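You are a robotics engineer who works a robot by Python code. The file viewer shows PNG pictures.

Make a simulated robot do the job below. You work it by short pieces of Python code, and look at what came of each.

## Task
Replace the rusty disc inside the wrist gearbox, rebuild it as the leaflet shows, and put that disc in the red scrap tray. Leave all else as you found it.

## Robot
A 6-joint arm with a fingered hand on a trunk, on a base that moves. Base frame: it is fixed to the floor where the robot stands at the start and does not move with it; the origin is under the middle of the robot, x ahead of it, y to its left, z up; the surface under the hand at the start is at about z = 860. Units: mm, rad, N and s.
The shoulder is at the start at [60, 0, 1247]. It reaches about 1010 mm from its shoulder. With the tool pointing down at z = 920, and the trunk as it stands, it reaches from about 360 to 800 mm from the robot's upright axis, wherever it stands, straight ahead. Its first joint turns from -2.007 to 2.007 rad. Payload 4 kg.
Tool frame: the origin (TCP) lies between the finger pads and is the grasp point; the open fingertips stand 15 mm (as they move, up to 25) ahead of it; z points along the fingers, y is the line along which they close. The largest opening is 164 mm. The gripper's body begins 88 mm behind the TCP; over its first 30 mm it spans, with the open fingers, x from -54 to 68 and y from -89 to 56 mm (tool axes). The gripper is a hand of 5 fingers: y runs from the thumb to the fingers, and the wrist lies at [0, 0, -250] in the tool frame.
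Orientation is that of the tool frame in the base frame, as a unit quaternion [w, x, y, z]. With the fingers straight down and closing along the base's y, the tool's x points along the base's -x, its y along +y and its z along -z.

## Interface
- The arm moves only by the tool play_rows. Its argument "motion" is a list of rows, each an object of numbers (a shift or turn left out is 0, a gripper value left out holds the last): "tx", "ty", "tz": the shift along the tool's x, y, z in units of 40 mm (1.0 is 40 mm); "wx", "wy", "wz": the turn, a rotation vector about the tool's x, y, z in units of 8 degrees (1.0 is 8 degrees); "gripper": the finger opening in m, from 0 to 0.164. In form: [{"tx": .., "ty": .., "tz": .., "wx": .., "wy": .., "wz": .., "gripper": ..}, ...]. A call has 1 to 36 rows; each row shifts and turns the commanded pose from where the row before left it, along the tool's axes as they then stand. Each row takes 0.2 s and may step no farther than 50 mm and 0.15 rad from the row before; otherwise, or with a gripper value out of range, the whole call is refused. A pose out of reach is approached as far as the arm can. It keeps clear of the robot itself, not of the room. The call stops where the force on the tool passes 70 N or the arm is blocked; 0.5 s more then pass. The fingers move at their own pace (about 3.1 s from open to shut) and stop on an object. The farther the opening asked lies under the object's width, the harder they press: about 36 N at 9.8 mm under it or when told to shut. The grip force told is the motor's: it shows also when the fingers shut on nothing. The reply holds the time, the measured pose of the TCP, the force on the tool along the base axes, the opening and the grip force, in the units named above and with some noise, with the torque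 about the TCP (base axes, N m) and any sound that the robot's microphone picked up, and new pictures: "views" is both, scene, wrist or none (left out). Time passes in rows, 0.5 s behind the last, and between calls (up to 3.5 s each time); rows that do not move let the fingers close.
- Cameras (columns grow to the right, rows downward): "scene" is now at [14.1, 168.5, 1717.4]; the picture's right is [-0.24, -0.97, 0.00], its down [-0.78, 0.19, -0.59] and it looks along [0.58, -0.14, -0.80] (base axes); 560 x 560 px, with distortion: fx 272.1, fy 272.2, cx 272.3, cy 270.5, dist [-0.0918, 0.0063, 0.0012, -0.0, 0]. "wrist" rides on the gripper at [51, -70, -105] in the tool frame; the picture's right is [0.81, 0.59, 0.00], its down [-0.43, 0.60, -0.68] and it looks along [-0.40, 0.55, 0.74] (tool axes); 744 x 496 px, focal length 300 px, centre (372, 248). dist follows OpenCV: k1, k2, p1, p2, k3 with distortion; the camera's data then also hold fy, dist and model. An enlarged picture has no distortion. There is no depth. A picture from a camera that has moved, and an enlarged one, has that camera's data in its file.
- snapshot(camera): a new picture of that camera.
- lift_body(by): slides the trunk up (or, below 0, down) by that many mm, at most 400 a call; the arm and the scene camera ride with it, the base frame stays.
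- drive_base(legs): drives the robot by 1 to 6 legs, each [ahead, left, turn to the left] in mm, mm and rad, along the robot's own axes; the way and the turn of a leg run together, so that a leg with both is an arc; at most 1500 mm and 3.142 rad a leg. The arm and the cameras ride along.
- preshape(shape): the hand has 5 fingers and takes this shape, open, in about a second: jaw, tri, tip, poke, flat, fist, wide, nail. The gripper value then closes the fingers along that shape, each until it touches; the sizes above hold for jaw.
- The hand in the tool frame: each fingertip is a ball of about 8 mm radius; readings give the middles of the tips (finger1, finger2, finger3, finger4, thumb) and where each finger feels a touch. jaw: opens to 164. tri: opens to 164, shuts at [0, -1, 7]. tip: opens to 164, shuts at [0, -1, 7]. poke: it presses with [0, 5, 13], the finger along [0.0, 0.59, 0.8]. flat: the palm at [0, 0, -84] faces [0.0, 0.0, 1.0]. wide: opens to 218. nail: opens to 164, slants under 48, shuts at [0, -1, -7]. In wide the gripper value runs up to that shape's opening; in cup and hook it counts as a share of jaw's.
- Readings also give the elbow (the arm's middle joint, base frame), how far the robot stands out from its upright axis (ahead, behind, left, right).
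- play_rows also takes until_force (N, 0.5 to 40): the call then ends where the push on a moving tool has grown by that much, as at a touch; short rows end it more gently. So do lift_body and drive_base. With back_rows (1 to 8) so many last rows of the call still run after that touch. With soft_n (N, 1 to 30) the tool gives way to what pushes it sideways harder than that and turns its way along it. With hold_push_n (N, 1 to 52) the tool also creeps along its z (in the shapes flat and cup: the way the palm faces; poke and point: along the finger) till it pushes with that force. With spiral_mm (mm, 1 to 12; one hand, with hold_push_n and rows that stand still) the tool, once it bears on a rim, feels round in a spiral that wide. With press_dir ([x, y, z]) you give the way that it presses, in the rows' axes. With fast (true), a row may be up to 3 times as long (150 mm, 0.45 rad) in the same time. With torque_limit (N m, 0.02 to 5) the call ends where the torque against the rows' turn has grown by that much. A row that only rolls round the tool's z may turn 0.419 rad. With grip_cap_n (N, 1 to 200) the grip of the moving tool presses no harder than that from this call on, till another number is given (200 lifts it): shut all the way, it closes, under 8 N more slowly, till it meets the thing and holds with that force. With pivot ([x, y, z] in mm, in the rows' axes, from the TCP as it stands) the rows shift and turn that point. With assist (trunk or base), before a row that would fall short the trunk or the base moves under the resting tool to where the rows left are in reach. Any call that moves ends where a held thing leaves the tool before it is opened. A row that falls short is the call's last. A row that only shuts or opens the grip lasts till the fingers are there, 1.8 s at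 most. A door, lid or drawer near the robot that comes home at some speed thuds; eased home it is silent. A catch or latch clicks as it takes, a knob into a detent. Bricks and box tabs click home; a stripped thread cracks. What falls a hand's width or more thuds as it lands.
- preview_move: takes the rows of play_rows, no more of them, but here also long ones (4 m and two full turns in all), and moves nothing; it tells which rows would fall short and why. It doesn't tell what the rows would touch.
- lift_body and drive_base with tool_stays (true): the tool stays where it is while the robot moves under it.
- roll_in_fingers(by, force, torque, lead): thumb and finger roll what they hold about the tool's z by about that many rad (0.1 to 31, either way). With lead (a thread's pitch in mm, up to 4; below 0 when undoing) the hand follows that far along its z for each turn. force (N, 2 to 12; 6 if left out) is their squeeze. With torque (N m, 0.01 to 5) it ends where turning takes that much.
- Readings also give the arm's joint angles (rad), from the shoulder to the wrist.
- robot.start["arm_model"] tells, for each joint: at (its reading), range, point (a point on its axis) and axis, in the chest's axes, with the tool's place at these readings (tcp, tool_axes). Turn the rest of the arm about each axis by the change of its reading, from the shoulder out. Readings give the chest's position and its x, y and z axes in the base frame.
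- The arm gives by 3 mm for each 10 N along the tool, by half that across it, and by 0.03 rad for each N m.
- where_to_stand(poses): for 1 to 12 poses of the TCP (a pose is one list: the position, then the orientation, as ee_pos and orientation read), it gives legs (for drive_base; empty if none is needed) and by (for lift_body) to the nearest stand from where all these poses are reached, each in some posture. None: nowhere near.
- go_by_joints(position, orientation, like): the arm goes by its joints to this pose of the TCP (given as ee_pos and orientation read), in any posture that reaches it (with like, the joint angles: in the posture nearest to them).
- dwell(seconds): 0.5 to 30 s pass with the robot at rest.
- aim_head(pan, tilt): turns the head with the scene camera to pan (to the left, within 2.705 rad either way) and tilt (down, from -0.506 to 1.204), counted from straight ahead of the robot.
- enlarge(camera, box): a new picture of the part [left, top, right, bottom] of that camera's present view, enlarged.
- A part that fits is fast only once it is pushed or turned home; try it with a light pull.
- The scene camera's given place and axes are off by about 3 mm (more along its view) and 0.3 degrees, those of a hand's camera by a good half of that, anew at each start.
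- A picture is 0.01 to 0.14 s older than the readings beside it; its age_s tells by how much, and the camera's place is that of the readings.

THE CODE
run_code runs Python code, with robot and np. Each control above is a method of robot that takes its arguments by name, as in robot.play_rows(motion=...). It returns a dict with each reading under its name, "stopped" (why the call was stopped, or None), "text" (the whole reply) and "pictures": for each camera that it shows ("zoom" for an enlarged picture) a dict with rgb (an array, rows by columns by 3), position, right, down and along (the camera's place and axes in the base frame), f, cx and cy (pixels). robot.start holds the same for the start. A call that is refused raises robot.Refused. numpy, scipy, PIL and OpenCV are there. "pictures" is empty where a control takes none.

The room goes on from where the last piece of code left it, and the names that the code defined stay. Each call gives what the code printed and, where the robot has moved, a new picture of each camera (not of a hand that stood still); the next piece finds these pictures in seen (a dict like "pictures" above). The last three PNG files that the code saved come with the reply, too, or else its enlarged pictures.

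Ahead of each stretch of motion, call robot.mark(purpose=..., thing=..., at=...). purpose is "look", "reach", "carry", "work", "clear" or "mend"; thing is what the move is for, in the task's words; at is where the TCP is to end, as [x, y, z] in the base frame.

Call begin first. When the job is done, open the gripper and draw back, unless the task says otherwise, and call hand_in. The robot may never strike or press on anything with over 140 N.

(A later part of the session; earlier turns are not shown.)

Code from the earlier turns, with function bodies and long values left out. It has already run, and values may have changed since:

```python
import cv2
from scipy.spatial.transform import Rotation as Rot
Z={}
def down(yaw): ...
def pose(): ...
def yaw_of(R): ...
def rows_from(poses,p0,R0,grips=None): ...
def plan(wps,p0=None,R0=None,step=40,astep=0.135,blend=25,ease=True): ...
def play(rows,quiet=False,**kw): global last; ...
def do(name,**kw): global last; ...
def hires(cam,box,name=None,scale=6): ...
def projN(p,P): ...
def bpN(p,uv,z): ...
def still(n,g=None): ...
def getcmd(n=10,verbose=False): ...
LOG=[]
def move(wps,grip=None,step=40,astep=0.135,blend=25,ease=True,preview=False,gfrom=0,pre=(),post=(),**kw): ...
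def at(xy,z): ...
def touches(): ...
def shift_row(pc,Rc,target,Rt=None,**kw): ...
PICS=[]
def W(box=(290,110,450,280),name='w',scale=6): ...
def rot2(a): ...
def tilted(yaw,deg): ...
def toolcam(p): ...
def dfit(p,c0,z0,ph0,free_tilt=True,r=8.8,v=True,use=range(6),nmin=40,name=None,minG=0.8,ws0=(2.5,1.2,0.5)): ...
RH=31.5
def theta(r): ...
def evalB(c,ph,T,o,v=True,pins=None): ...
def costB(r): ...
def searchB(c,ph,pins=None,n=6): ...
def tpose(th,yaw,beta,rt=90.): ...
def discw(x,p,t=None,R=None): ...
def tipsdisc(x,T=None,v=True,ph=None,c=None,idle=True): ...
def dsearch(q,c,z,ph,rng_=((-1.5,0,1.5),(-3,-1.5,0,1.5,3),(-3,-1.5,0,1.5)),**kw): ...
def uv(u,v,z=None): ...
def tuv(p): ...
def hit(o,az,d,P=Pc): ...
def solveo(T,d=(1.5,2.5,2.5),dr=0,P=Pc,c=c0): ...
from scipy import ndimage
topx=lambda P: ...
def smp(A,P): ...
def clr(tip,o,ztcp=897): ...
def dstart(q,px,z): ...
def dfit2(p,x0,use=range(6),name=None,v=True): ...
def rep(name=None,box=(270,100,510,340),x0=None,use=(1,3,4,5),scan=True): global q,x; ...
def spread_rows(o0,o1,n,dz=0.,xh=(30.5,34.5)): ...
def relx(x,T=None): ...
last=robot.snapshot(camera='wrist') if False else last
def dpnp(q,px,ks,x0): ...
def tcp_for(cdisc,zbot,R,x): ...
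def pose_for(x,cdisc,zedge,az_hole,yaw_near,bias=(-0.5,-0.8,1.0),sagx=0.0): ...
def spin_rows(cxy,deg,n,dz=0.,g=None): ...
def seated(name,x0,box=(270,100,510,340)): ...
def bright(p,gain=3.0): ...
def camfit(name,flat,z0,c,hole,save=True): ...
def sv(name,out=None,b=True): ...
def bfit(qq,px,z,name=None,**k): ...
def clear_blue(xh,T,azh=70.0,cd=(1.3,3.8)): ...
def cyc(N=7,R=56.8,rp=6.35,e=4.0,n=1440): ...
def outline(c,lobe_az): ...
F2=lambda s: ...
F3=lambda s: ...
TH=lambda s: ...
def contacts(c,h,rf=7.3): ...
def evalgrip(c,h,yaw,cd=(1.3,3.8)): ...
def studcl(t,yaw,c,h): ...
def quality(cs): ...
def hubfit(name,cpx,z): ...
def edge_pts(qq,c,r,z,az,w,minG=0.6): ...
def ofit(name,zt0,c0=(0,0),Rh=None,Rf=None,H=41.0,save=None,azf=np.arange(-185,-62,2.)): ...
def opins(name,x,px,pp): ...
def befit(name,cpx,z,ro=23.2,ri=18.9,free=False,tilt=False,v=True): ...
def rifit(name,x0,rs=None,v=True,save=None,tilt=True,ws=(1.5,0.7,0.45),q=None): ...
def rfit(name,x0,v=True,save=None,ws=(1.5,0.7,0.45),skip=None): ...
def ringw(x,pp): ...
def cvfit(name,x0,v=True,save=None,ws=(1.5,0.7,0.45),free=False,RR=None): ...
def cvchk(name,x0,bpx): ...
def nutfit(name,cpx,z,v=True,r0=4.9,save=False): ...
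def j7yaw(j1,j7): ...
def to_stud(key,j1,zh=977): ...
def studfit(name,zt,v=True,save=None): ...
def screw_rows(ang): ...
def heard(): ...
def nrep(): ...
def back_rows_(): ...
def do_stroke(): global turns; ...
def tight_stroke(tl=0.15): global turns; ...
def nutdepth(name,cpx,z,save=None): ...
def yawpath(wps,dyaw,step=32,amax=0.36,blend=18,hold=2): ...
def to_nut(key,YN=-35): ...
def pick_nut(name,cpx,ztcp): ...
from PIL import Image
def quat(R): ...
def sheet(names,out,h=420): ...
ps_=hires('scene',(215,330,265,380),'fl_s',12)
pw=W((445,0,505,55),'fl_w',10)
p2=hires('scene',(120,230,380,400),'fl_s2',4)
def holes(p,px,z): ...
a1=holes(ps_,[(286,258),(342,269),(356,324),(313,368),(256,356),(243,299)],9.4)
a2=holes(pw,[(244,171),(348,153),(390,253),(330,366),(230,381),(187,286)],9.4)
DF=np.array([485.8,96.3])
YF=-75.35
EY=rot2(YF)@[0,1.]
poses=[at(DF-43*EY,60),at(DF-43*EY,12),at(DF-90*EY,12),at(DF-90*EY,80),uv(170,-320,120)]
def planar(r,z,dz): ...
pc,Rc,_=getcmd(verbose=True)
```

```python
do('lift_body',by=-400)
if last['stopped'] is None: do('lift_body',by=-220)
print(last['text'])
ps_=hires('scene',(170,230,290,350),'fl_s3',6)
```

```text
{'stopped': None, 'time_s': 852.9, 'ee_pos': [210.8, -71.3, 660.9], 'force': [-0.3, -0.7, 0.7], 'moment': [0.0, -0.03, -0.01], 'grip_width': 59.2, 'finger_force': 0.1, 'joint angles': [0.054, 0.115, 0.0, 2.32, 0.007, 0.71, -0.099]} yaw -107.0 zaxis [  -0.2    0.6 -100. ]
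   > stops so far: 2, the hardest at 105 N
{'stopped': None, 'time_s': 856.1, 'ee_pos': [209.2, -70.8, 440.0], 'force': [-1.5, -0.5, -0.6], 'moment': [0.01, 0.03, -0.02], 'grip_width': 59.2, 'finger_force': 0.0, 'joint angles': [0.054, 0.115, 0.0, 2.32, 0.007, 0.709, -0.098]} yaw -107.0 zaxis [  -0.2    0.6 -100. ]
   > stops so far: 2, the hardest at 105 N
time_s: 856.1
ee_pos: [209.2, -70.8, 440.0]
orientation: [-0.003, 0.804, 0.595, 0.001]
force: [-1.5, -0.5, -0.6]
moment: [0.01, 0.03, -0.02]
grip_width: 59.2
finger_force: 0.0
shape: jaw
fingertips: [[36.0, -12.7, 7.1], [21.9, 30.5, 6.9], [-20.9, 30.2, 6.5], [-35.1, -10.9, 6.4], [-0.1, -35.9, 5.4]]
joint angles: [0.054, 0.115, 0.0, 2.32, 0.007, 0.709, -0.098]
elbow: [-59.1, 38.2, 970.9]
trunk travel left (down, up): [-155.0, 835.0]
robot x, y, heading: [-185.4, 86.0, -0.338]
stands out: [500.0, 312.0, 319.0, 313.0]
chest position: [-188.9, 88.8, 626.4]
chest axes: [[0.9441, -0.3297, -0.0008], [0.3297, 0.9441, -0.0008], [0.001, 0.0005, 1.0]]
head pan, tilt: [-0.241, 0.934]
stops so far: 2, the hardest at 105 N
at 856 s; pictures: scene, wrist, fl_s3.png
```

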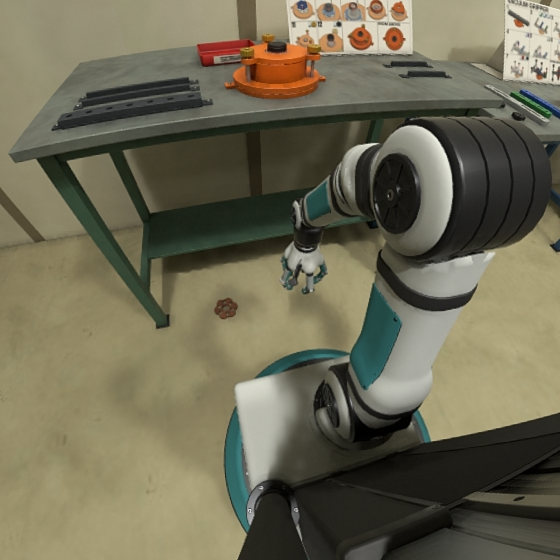

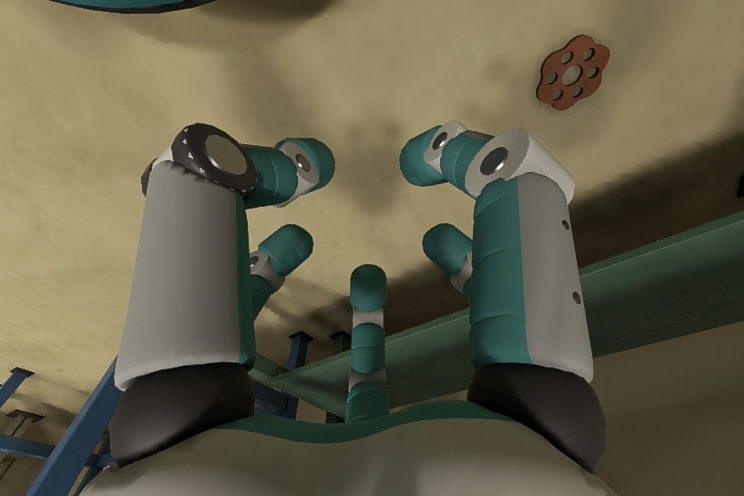

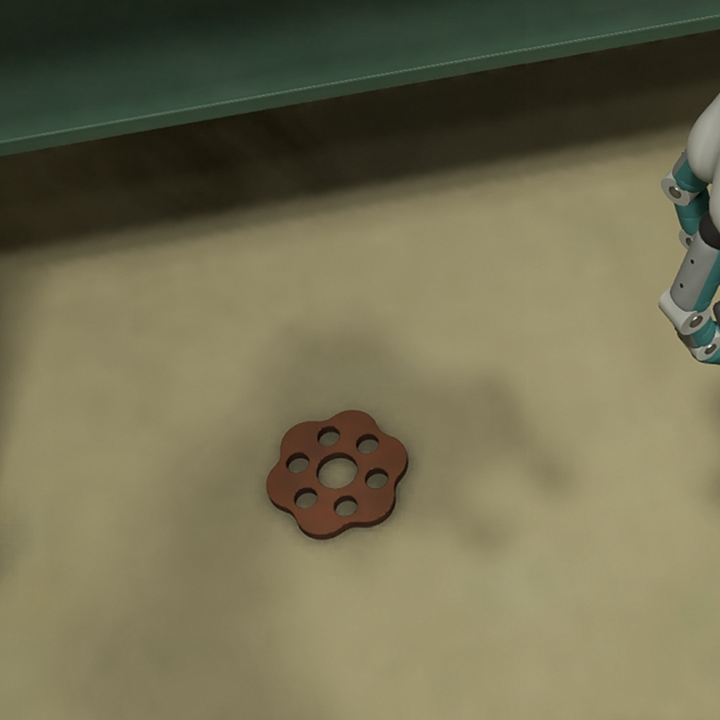

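```python
a1=holes(ps_,[(329,436),(367,443),(377,478),(346,505),(306,497),(298,462)],9.4);print(a1)
pw=W((525,25,620,120),'fl_w2',6)
g_=hires('scene',(215,15,340,115),'side',8)
```

```text
(array([488.72,  95.74]), np.float64(-15.262803134285882), np.float64(30.89051392524051))
at 856 s; pictures: fl_w2.png, side.png
```

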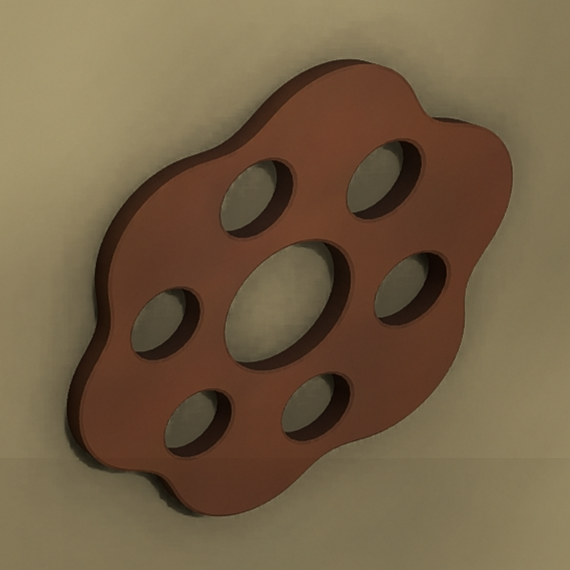

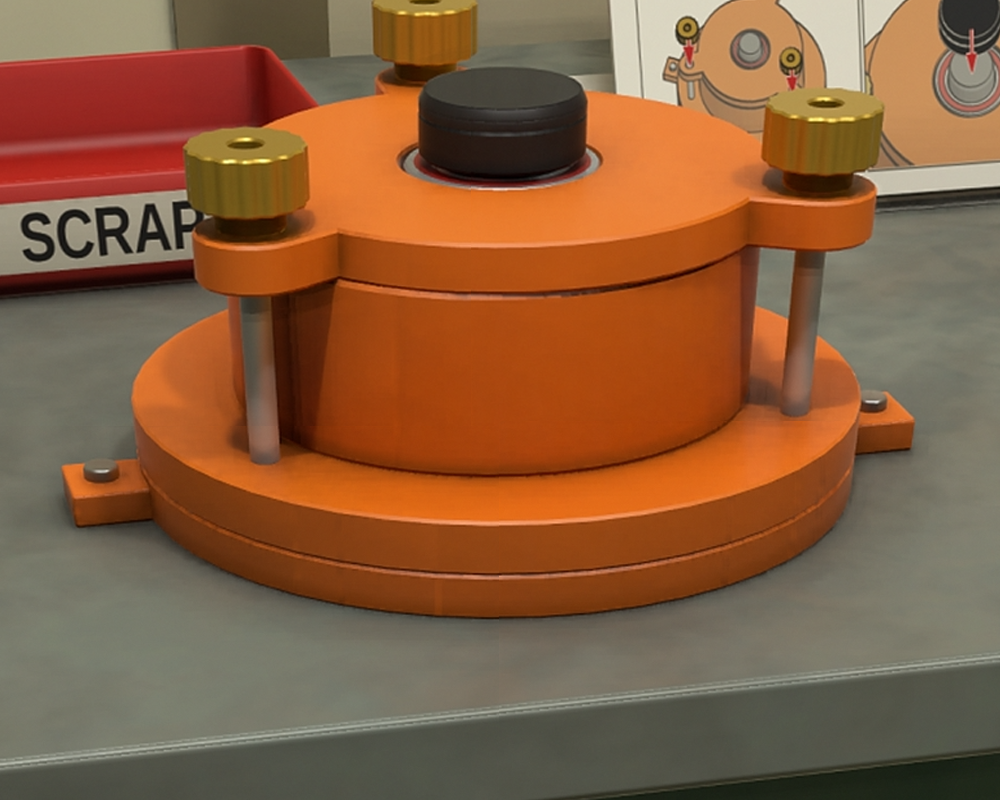

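```python
a2=holes(pw,[(257,198),(386,180),(412,288),(318,406),(199,423),(166,323)],9.4);print(a2)
DF=(a1[0]+2*a2[0])/3;YF=-60+(a1[1]+a2[1])/2;EY=rot2(YF)@[0,1.];print(DF,YF)
robot.mark(purpose='mend',thing='rusty disc on the floor',at=[float(v_) for v_ in at(DF-43*EY,17.)])
do('preshape',shape='nail')
Rh=tilted(YF,1.0);print('thumb z rel',(Rh@[0,-51,7])[2],'finger',(Rh@[0,43,7])[2])
```

```text
(array([486.55, 100.72]), np.float64(-15.273629726437806), np.float64(31.07860201064018))
[487.27  99.06] -75.26821643036185
{'stopped': None, 'time_s': 857.0, 'ee_pos': [209.2, -70.9, 439.8], 'force': [-0.1, 0.1, -0.5], 'moment': [0.02, 0.0, 0.0], 'grip_width': 156.8, 'finger_force': 0.1, 'joint angles': [0.054, 0.115, 0.0, 2.32, 0.007, 0.709, -0.098]} yaw -107.0 zaxis [  -0.2    0.6 -100. ]
   > stops so far: 2, the hardest at 105 N
thumb z rel -6.10886113779328 finger -7.74938734289793
at 857 s; pictures: scene, wrist
```

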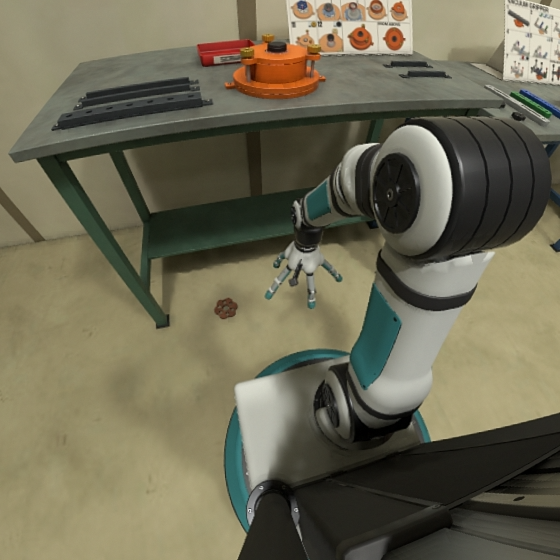

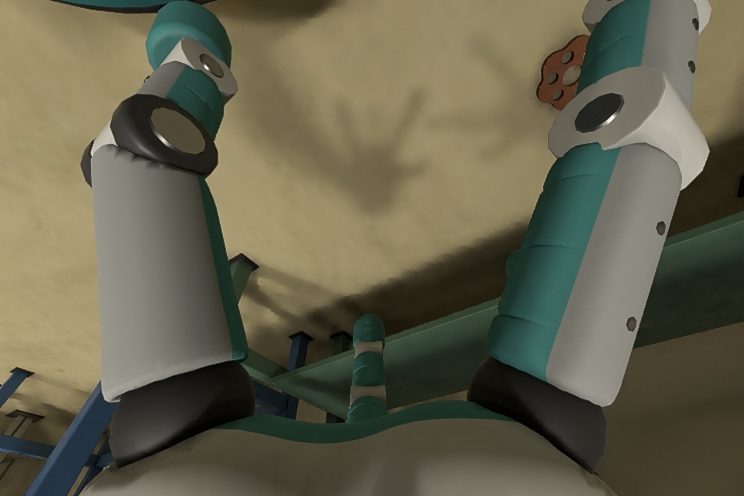

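```python
H0=DF-43*EY
move([(at(H0,110),Rh),(at(H0,50),Rh)],grip=86,step=40,blend=25,preview=True)
move([(at(H0,110),Rh),(at(H0,50),Rh)],grip=86,step=40,blend=25,post=still(1))
p=W((290,100,500,310),'fd0',5)
print(last['text'])
```

```text
14 every row is in reach
fingertips at the last pose, as now bent (base frame): [[381.0, 188.0, 60.0], [502.0, 157.0, 41.0], [529.0, 56.0, 41.0], [440.0, -25.0, 56.0], [358.0, 66.0, 44.0]]
{'stopped': None, 'time_s': 861.0, 'ee_pos': [446.9, 89.3, 51.0], 'force': [-0.3, 0.1, 0.0], 'moment': [-0.01, 0.02, -0.02], 'grip_width': 86.2, 'finger_force': 0.0, 'joint angles': [-0.372, 1.431, 0.0, 1.208, -0.005, 0.518, -0.216]} yaw -75.3 zaxis [  -1.6   -0.5 -100. ]
   > joints allow a turn about the tool's z of: [3.142, -2.793]
   > stops so far: 2, the hardest at 105 N
time_s: 861.0
ee_pos: [446.9, 89.3, 51.0]
orientation: [-0.005, 0.611, 0.792, -0.007]
force: [-0.3, 0.1, 0.0]
moment: [-0.01, 0.02, -0.02]
grip_width: 86.2
finger_force: 0.0
shape: nail
fingertips: [[113.4, -36.3, -10.9], [29.4, 40.9, 5.9], [-30.6, 41.3, 6.1], [-113.6, -36.3, -11.0], [-0.2, -50.3, 6.4]]
joint angles: [-0.372, 1.431, 0.0, 1.208, -0.005, 0.518, -0.216]
elbow: [220.3, 81.8, 635.2]
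joints allow a turn about the tool's z of: [3.142, -2.793]
trunk travel left (down, up): [-155.0, 835.0]
robot x, y, heading: [-185.4, 86.0, -0.338]
stands out: [686.0, 312.0, 319.0, 313.0]
chest position: [-189.2, 89.5, 626.2]
chest axes: [[0.9441, -0.3297, -0.002], [0.3297, 0.9441, -0.0018], [0.0025, 0.001, 1.0]]
head pan, tilt: [-0.241, 0.934]
stops so far: 2, the hardest at 105 N
at 861 s; pictures: scene, wrist, fd0.png
```

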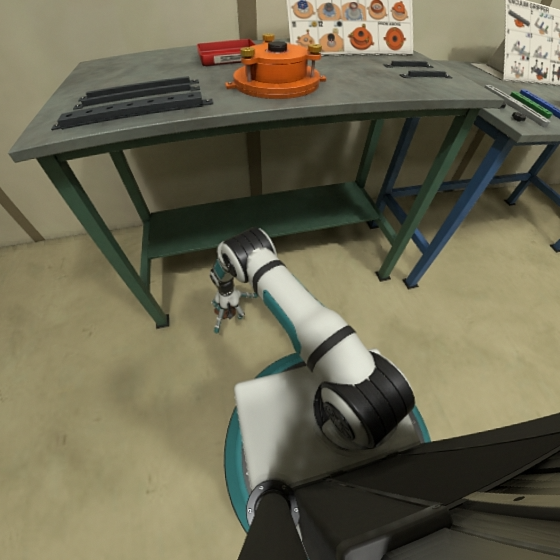

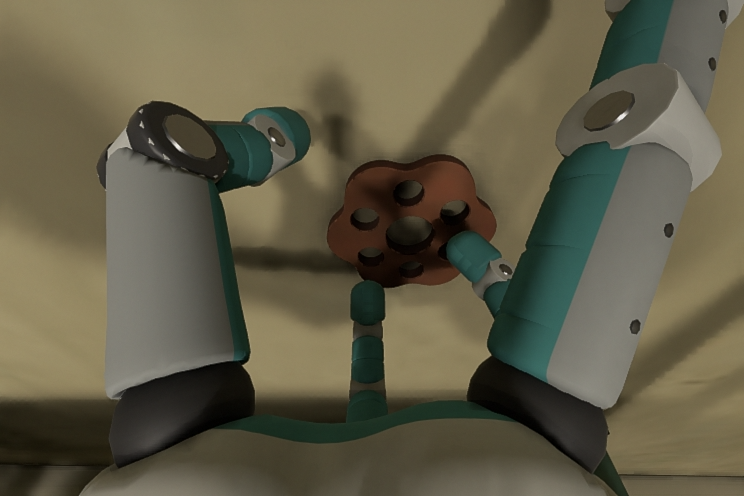

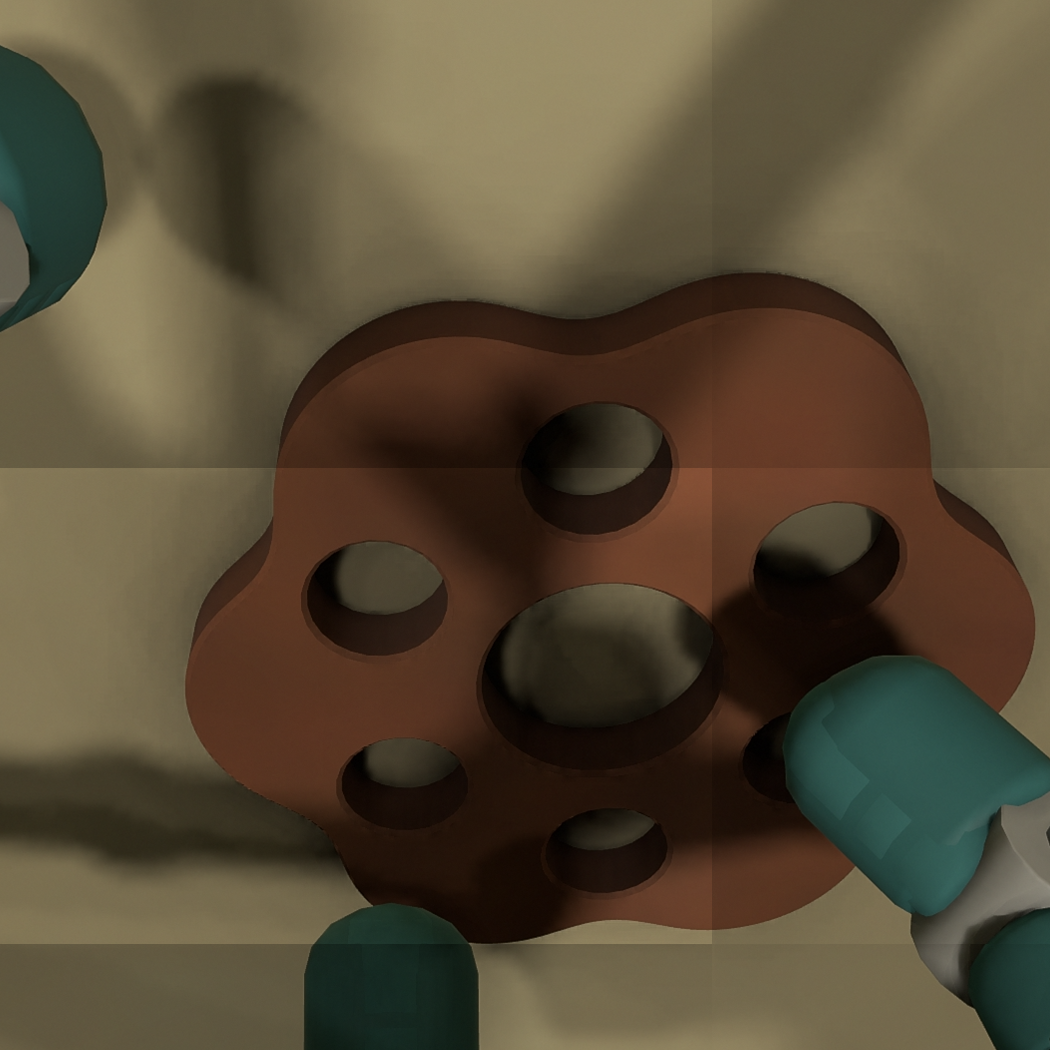

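```python
qq=bright(toolcam(Z['fd0']))
px=[(597,468),(828,561),(806,757),(607,850),(405,783),(377,598)]
c,z2,ph=dstart(qq,px,860.);print(c,z2,ph)
xf=dfit(qq,c,z2,ph,r=8.7,ws0=(1.2,0.6),minG=0.3,nmin=30)
xf=dfit2(qq,xf,name='fd0o')
pc,Rc,T=getcmd(verbose=True);print(T)
print(discw(xf,Z['fd0']),discw(xf,Z['fd0'],pc,Rc))
# the earlier good insertion, for comparison
q7=bright(toolcam([p_ for p_ in PICS if p_['name']=='g7'][-1]));print(q7['rgb'].shape)
Image.fromarray(q7['rgb']).save('g7v.png')
```

```text
[-1.16 43.79] 860.1459407779942 -0.26586361803662417
disc [ -0.47  44.97 858.79  -0.03   1.77  -0.37   8.67] n [(0, 70), (1, 72), (2, 58), (3, 68), (4, 66), (5, 71)] med 0.028
disc [ -0.46  44.99 858.75  -0.04   1.74  -0.44   8.67] [(0, 67), (1, 69), (2, 35), (3, 69), (4, 68), (5, 71)] med 0.026
cmd [445.85  88.8   49.26] yaw -75.32 z [ -1.62  -0.36 -99.99] rms 0.29 10
[[ 112.95  -36.17  -10.88]
 [  30.13   41.01    6.17]
 [ -29.91   41.09    6.04]
 [-113.12  -36.85  -10.68]
 [  -0.09  -51.09    6.16]]
(array([487.68,  99.89,   8.05]), array([0., 0., 1.])) (array([488.58, 100.5 ,   7.27]), array([-0.,  0.,  1.]))
(1200, 1500, 3)
at 861 s; pictures: scene, wrist, fd0o.png, g7v.png
```

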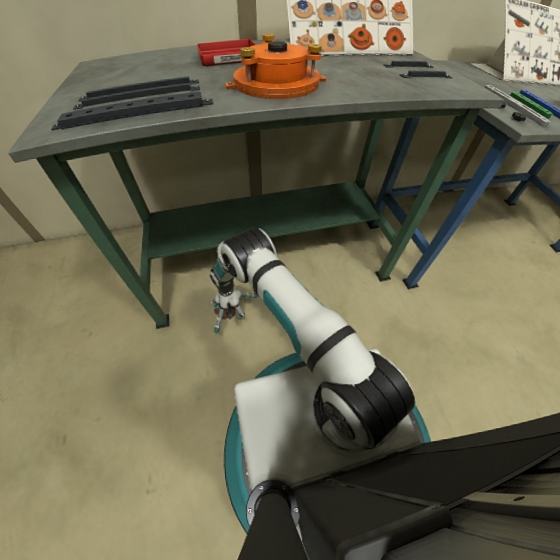

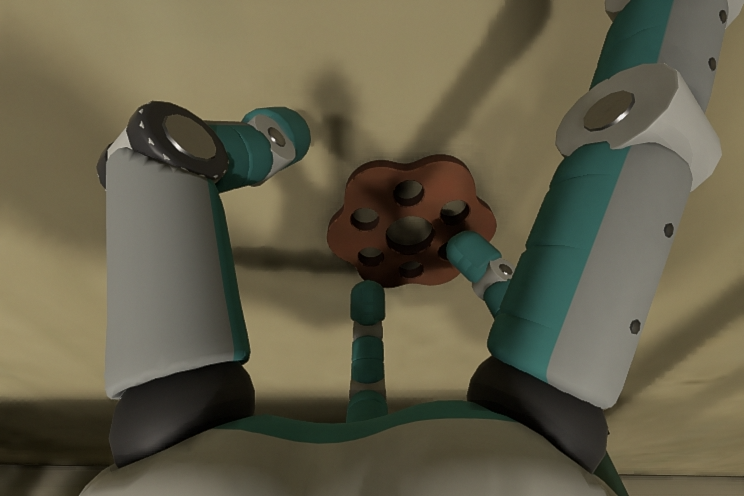

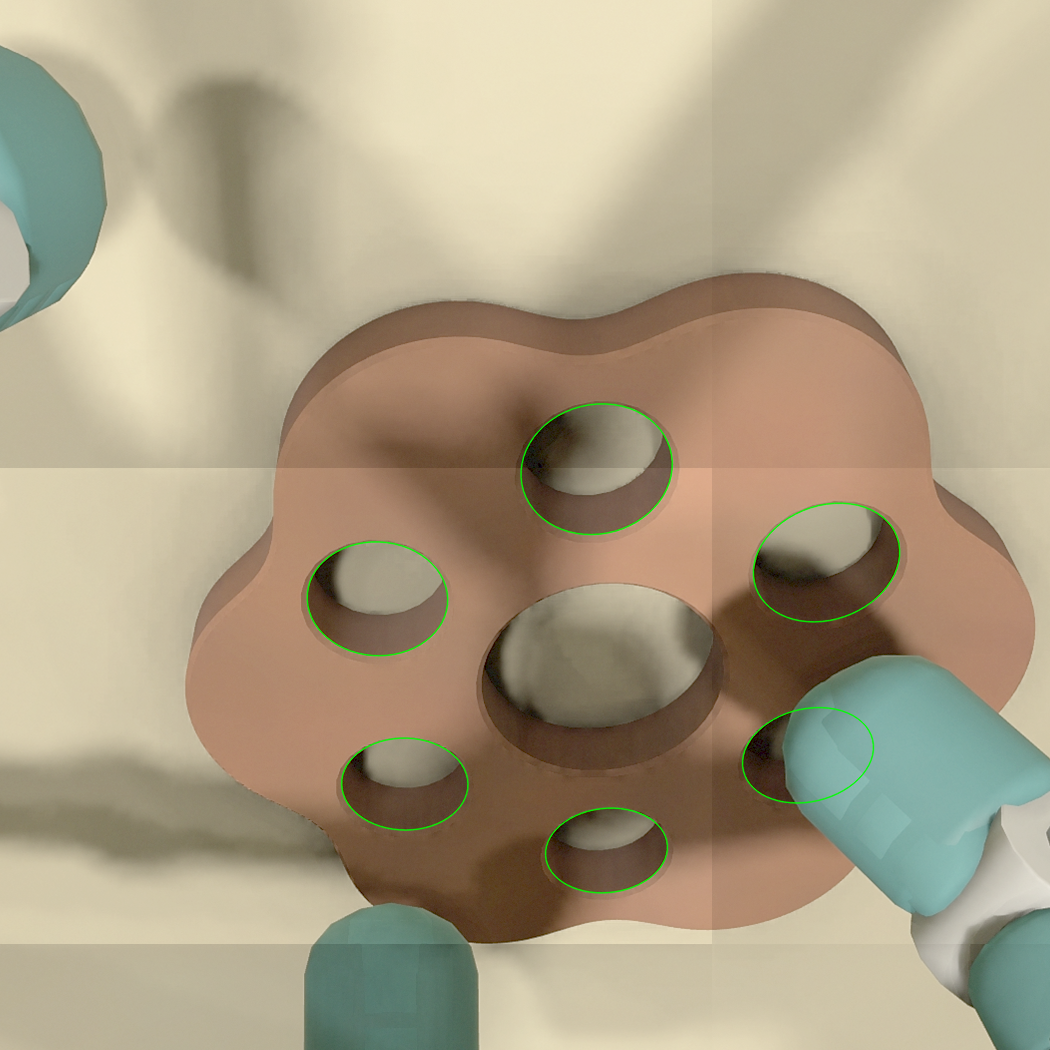

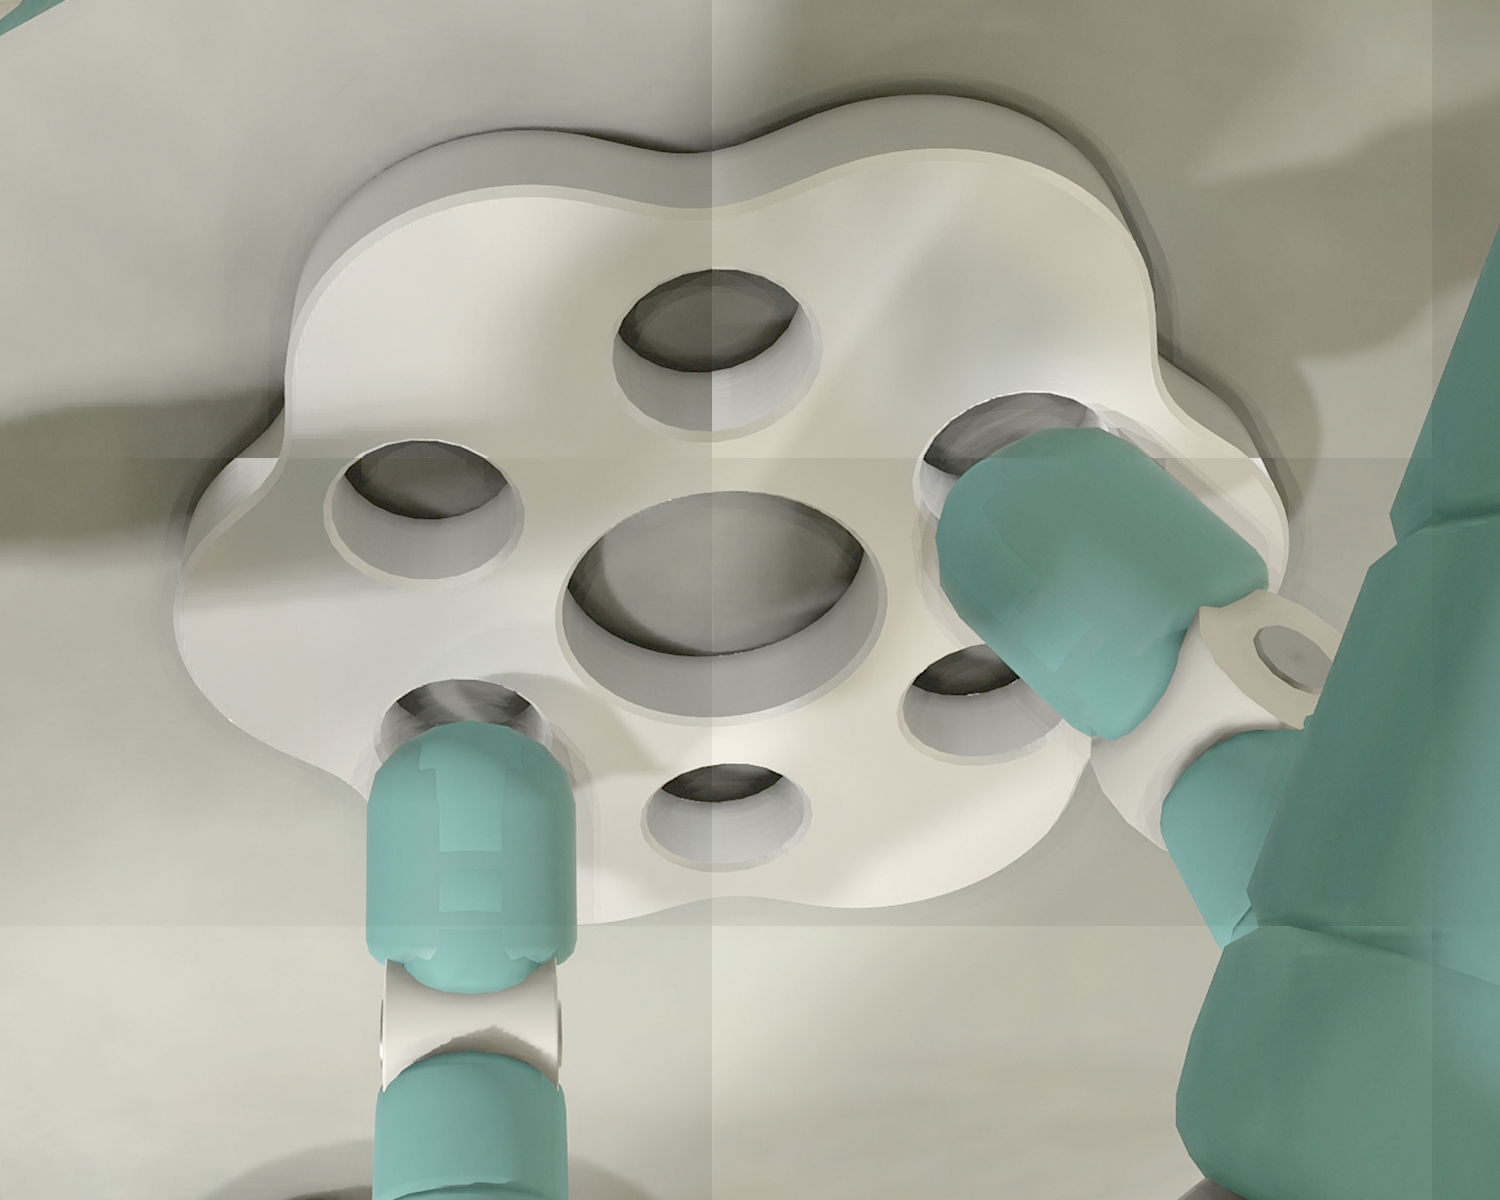

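```python
px7=[(718,353),(1020,470),(985,702),(727,814),(462,737),(425,508)]
c,z2,ph=dstart(q7,px7,880.);x7=dfit(q7,c,z2,ph,r=8.7,ws0=(1.2,0.6),minG=0.3,nmin=30)
pc,Rc,T=getcmd()
t2=pc[:2]+rot2(yaw_of(Rc))@[-0.4,1.4]
ps1,p0,R0=plan([(at(t2,27),Rc)],pc,Rc,step=5,ease=False)
ps2,_,_=plan([(at(t2,11),Rc)],ps1[-1][0],ps1[-1][1],step=2.3,ease=False)
play(rows_from(ps1+ps2,p0,R0)+still(2),until_force=5);print(touches())
p=W((310,120,540,330),'fd1',5)
pc,Rc,T=getcmd(verbose=True);print(T)
```

```text
disc [  1.72  44.03 881.39  -0.1    1.32  -0.46   8.65] n [(0, 61), (1, 71), (2, 63), (3, 59), (4, 72), (5, 72)] med 0.029
{'stopped': "stopped in row 13: the force on the tool changed by as much as was asked; the commanded pose now lies on the row's line, as far along as the tool got", 'time_s': 864.0, 'ee_pos': [448.0, 89.6, 16.1], 'force': [-2.5, -0.1, 2.9], 'moment': [0.01, -0.1, 0.01], 'grip_width': 84.8, 'finger_force': 0.0, 'joint angles': [-0.372, 1.527, 0.0, 1.107, -0.003, 0.518, -0.218]} yaw -75.3 zaxis [  -1.5   -0.3 -100. ]
   > touch: [-, [28.9, 44.1, 7.1], [-30.8, 44.2, 7.5], -, -]
   > joints allow a turn about the tool's z of: [3.142, -2.793]
   > stops so far: 2, the hardest at 105 N
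   > stopped in row 13: the force on the tool changed by as much as was asked; the commanded pose now lies on the row's line, as far along as the tool got
[None, [28.9, 44.1, 7.1], [-30.8, 44.2, 7.5], None, None]
cmd [447.87  89.5   15.95] yaw -75.27 z [ -1.32  -0.36 -99.99] rms 0.29 10
[[ 113.16  -36.04  -11.15]
 [  30.18   39.91    6.73]
 [ -29.97   39.9     7.11]
 [-112.95  -37.09  -11.06]
 [   0.13  -50.99    6.05]]
at 864 s; pictures: scene, wrist, fd1.png
```

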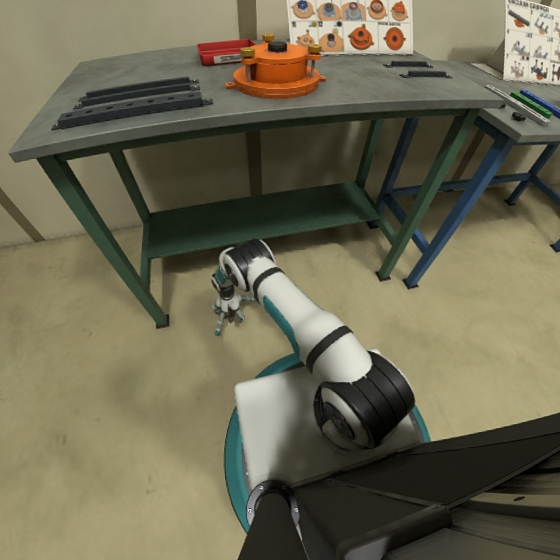

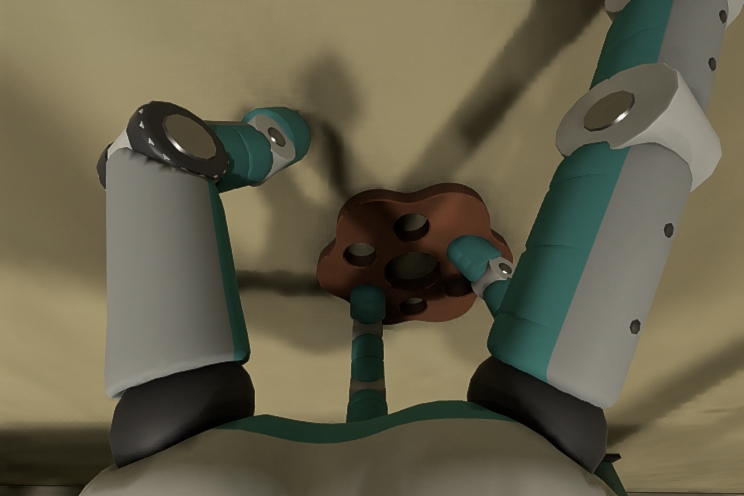

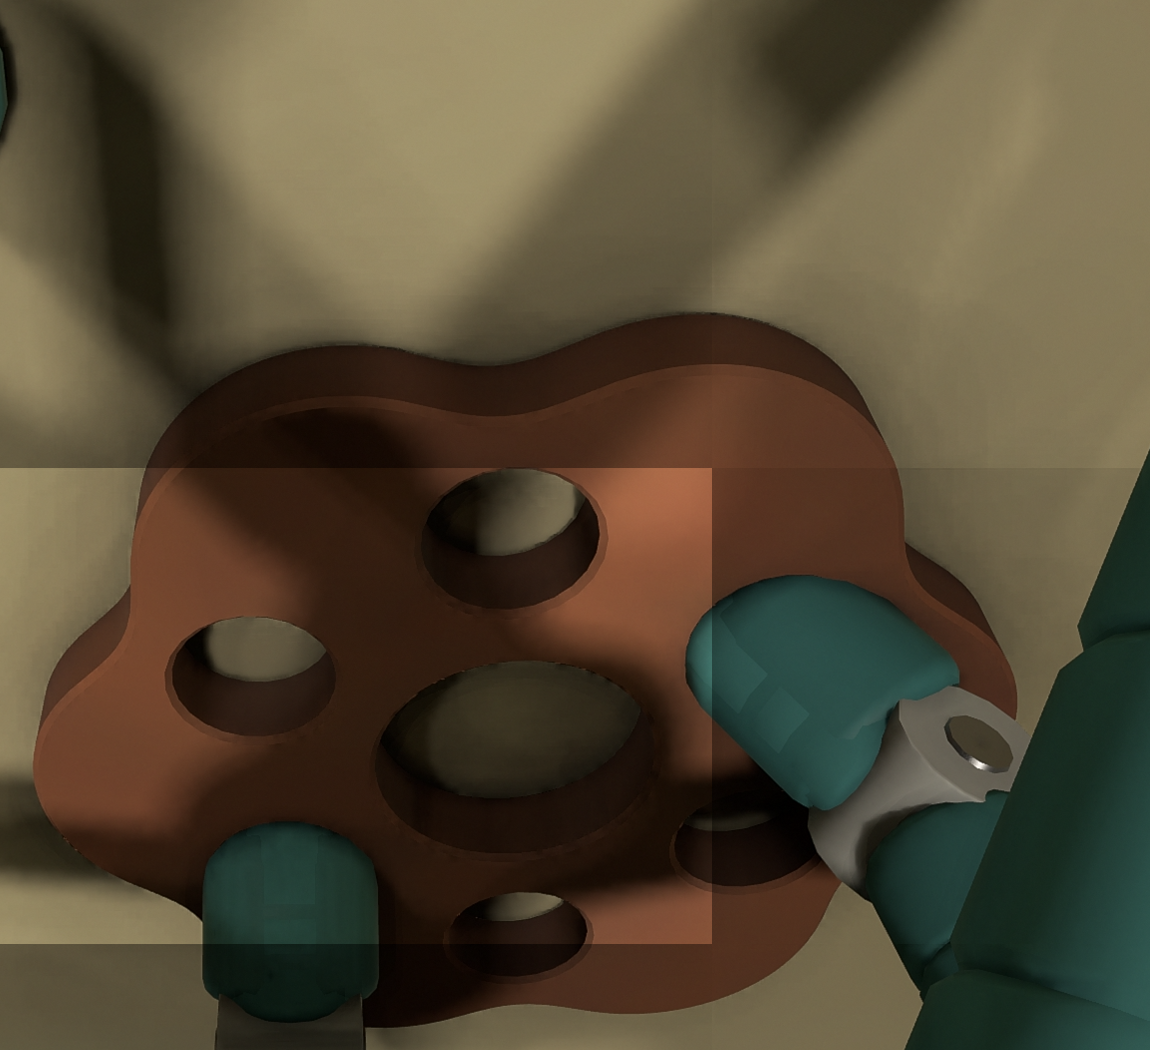

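```python
qq=bright(toolcam(Z['fd1']))
for zz in (892.,):
    P=bpN(qq,np.array([(512,537),(253,676),(519,933),(748,841)],float),zz);print(P)
def dscan(qq,x0,use,rx=3,ry=6,rz=4):
    g=cv2.GaussianBlur(cv2.cvtColor(np.ascontiguousarray(qq['rgb']),cv2.COLOR_RGB2GRAY).astype(np.float32),(0,0),2.5)
    gm=np.hypot(cv2.Sobel(g,cv2.CV_32F,1,0),cv2.Sobel(g,cv2.CV_32F,0,1));gm=np.minimum(gm,np.percentile(gm,93))
    aa=np.linspace(0,2*np.pi,24,endpoint=False);x0=np.array(x0[:6],float)
    def score(y):
        Rr=Rot.from_rotvec([y[4]/100,y[5]/100,0]).as_matrix()
        P=np.vstack([np.c_[rot2(y[3]+60*k)@[RH,0]+8.67*np.c_[np.cos(aa),np.sin(aa)],0*aa] for k in use])@Rr.T+y[:3]
        u_=projN(qq,P);return ndimage.map_coordinates(gm,[u_[:,1],u_[:,0]],order=1).mean()
    best=max(((score(x0+[dx,dy,dz,dp,0,0]),dx,dy,dz,dp) for dx in np.arange(-rx,rx+.1,.6) for dy in np.arange(-ry,ry+.1,.6) for dz in np.arange(-rz,rz+.1,.8) for dp in (-2,-1,0,1,2)))
    return x0+[best[1],best[2],best[3],best[4],0,0]
x0=dscan(qq,[0,43,892.5,0,1.6,-0.4],(1,2,4,5));print(x0)
x1=dfit2(qq,x0,use=(1,2,4,5),name='fd1o')
```

```text
[[-16.38  14.63 892.  ]
 [ 15.48  14.72 892.  ]
 [ 15.78  70.22 892.  ]
 [-15.33  70.56 892.  ]]
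[  0.   42.4 892.5   0.    1.6  -0.4]
disc [ -0.    42.41 892.17  -0.11   1.33  -0.56   8.67] [(1, 72), (2, 65), (4, 71), (5, 71)] med 0.031
at 864 s; pictures: fd1o.png
```

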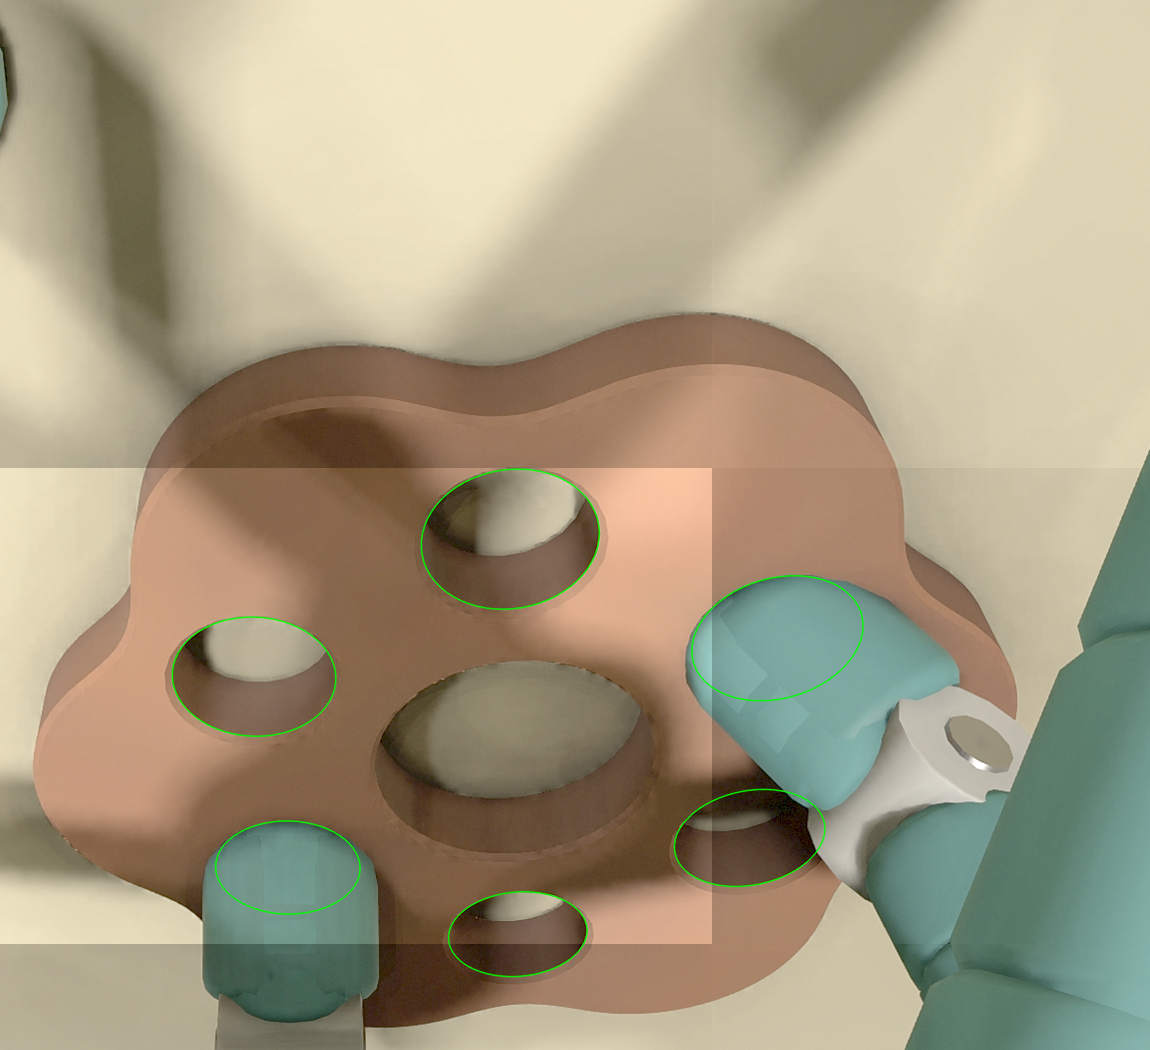

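```python
def getp(n): return [p_ for p_ in PICS if p_['name']==n][-1]
for n in ('g9','g10','g11','g12','g13'):
    qq=bright(toolcam(getp(n)))
    try:
        x0=dscan(qq,[0,85,892.5,0,1.6,-0.4],(1,4,5),rx=4,ry=8,rz=4);print(n,getp(n)['tcp'][0],end=' ')
        dfit2(qq,x0,use=(1,4,5),name='ref' if n=='g11' else None)
    except Exception as e: print(n,e)
print(spread_rows(86,152,8,dz=2.0))
print([(np.round(l[0][0],1),l[3]) for l in LOG if abs(l[0][0][2]-878)<12 and l[0][0][1]<-300][-8:])
```

```text
g9 [819.6 219.7 878.1] disc [  0.03  84.86 896.81  -0.64   2.8    0.46   8.67] [(1, 58), (4, 65), (5, 69)] med 0.032
g10 [819.7 218.8 884.1] disc [ -0.31  85.07 895.22  -0.29   1.85   1.27   8.67] [(1, 18), (4, 48), (5, 51)] med 0.087
g11 [768.6 258.3 898.7] disc [  1.24  89.3  890.93   0.34   2.94  -0.6    8.67] [(1, 17), (4, 51), (5, 53)] med 0.083
g12 [768.6 258.3 898.7] disc [ -0.67  82.58 894.89  -0.04   3.35   0.57   8.67] [(1, 12), (4, 16), (5, 36)] med 0.077
g13 [687.  305.7 888.2] disc [  0.3   85.46 896.73  -0.6    4.23   0.27   8.67] [(1, 50), (4, 43), (5, 48)] med 0.023
[{'tx': -7.202830483166081e-06, 'ty': -0.09125091324446176, 'tz': 0.007470282191001927, 'gripper': 0.09425}, {'tx': -7.335038686468366e-06, 'ty': -0.10150901205360352, 'tz': 0.007607399479675002, 'gripper': 0.1025}, {'tx': -7.352756937506519e-06, 'ty': -0.10288377977109706, 'tz': 0.007625775635479818, 'gripper': 0.11075}, {'tx': -7.589189344104241e-06, 'ty': -0.12122868521609734, 'tz': 0.00787098712567727, 'gripper': 0.119}, {'tx': -7.555734082822454e-06, 'ty': -0.11863287521822788, 'tz': 0.007836289621252657, 'gripper': 0.12725}, {'tx': -7.529336172549781e-06, 'ty': -0.11658464851814801, 'tz': 0.007808911517675367, 'gripper': 0.1355}, {'tx': -7.508061543612818e-06, 'ty': -0.11493393970982294,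 'tz': 0.007786846930426063, 'gripper': 0.14375}, {'tx': -7.490616011336371e-06, 'ty': -0.11358033237352531, 'tz': 0.007768753619829785, 'gripper': 0.152}]
[(array([ 304.2, -459.2,  884. ]), [-0.4, -1.3, -1.0]), (array([ 304.2, -459.2,  872. ]), [0.0, 0.6, 0.0]), (array([ 394.4, -587.6,  878. ]), [0.0, -0.4, -4.3]), (array([ 480.2, -393.9,  882. ]), [1.0, 1.0, -3.2]), (array([ 393.1, -586.6,  884.6]), [-0.3, -0.4, -0.1]), (array([ 342.4, -351.2,  877.8]), [0.2, -0.4, 0.6]), (array([ 322.4, -404.8,  877.8]), [0.1, -0.1, -0.9]), (array([ 304. , -460.4,  877.8]), [-0.4, 0.8, -1.2])]
at 864 s; pictures: scene, wrist, ref.png
```

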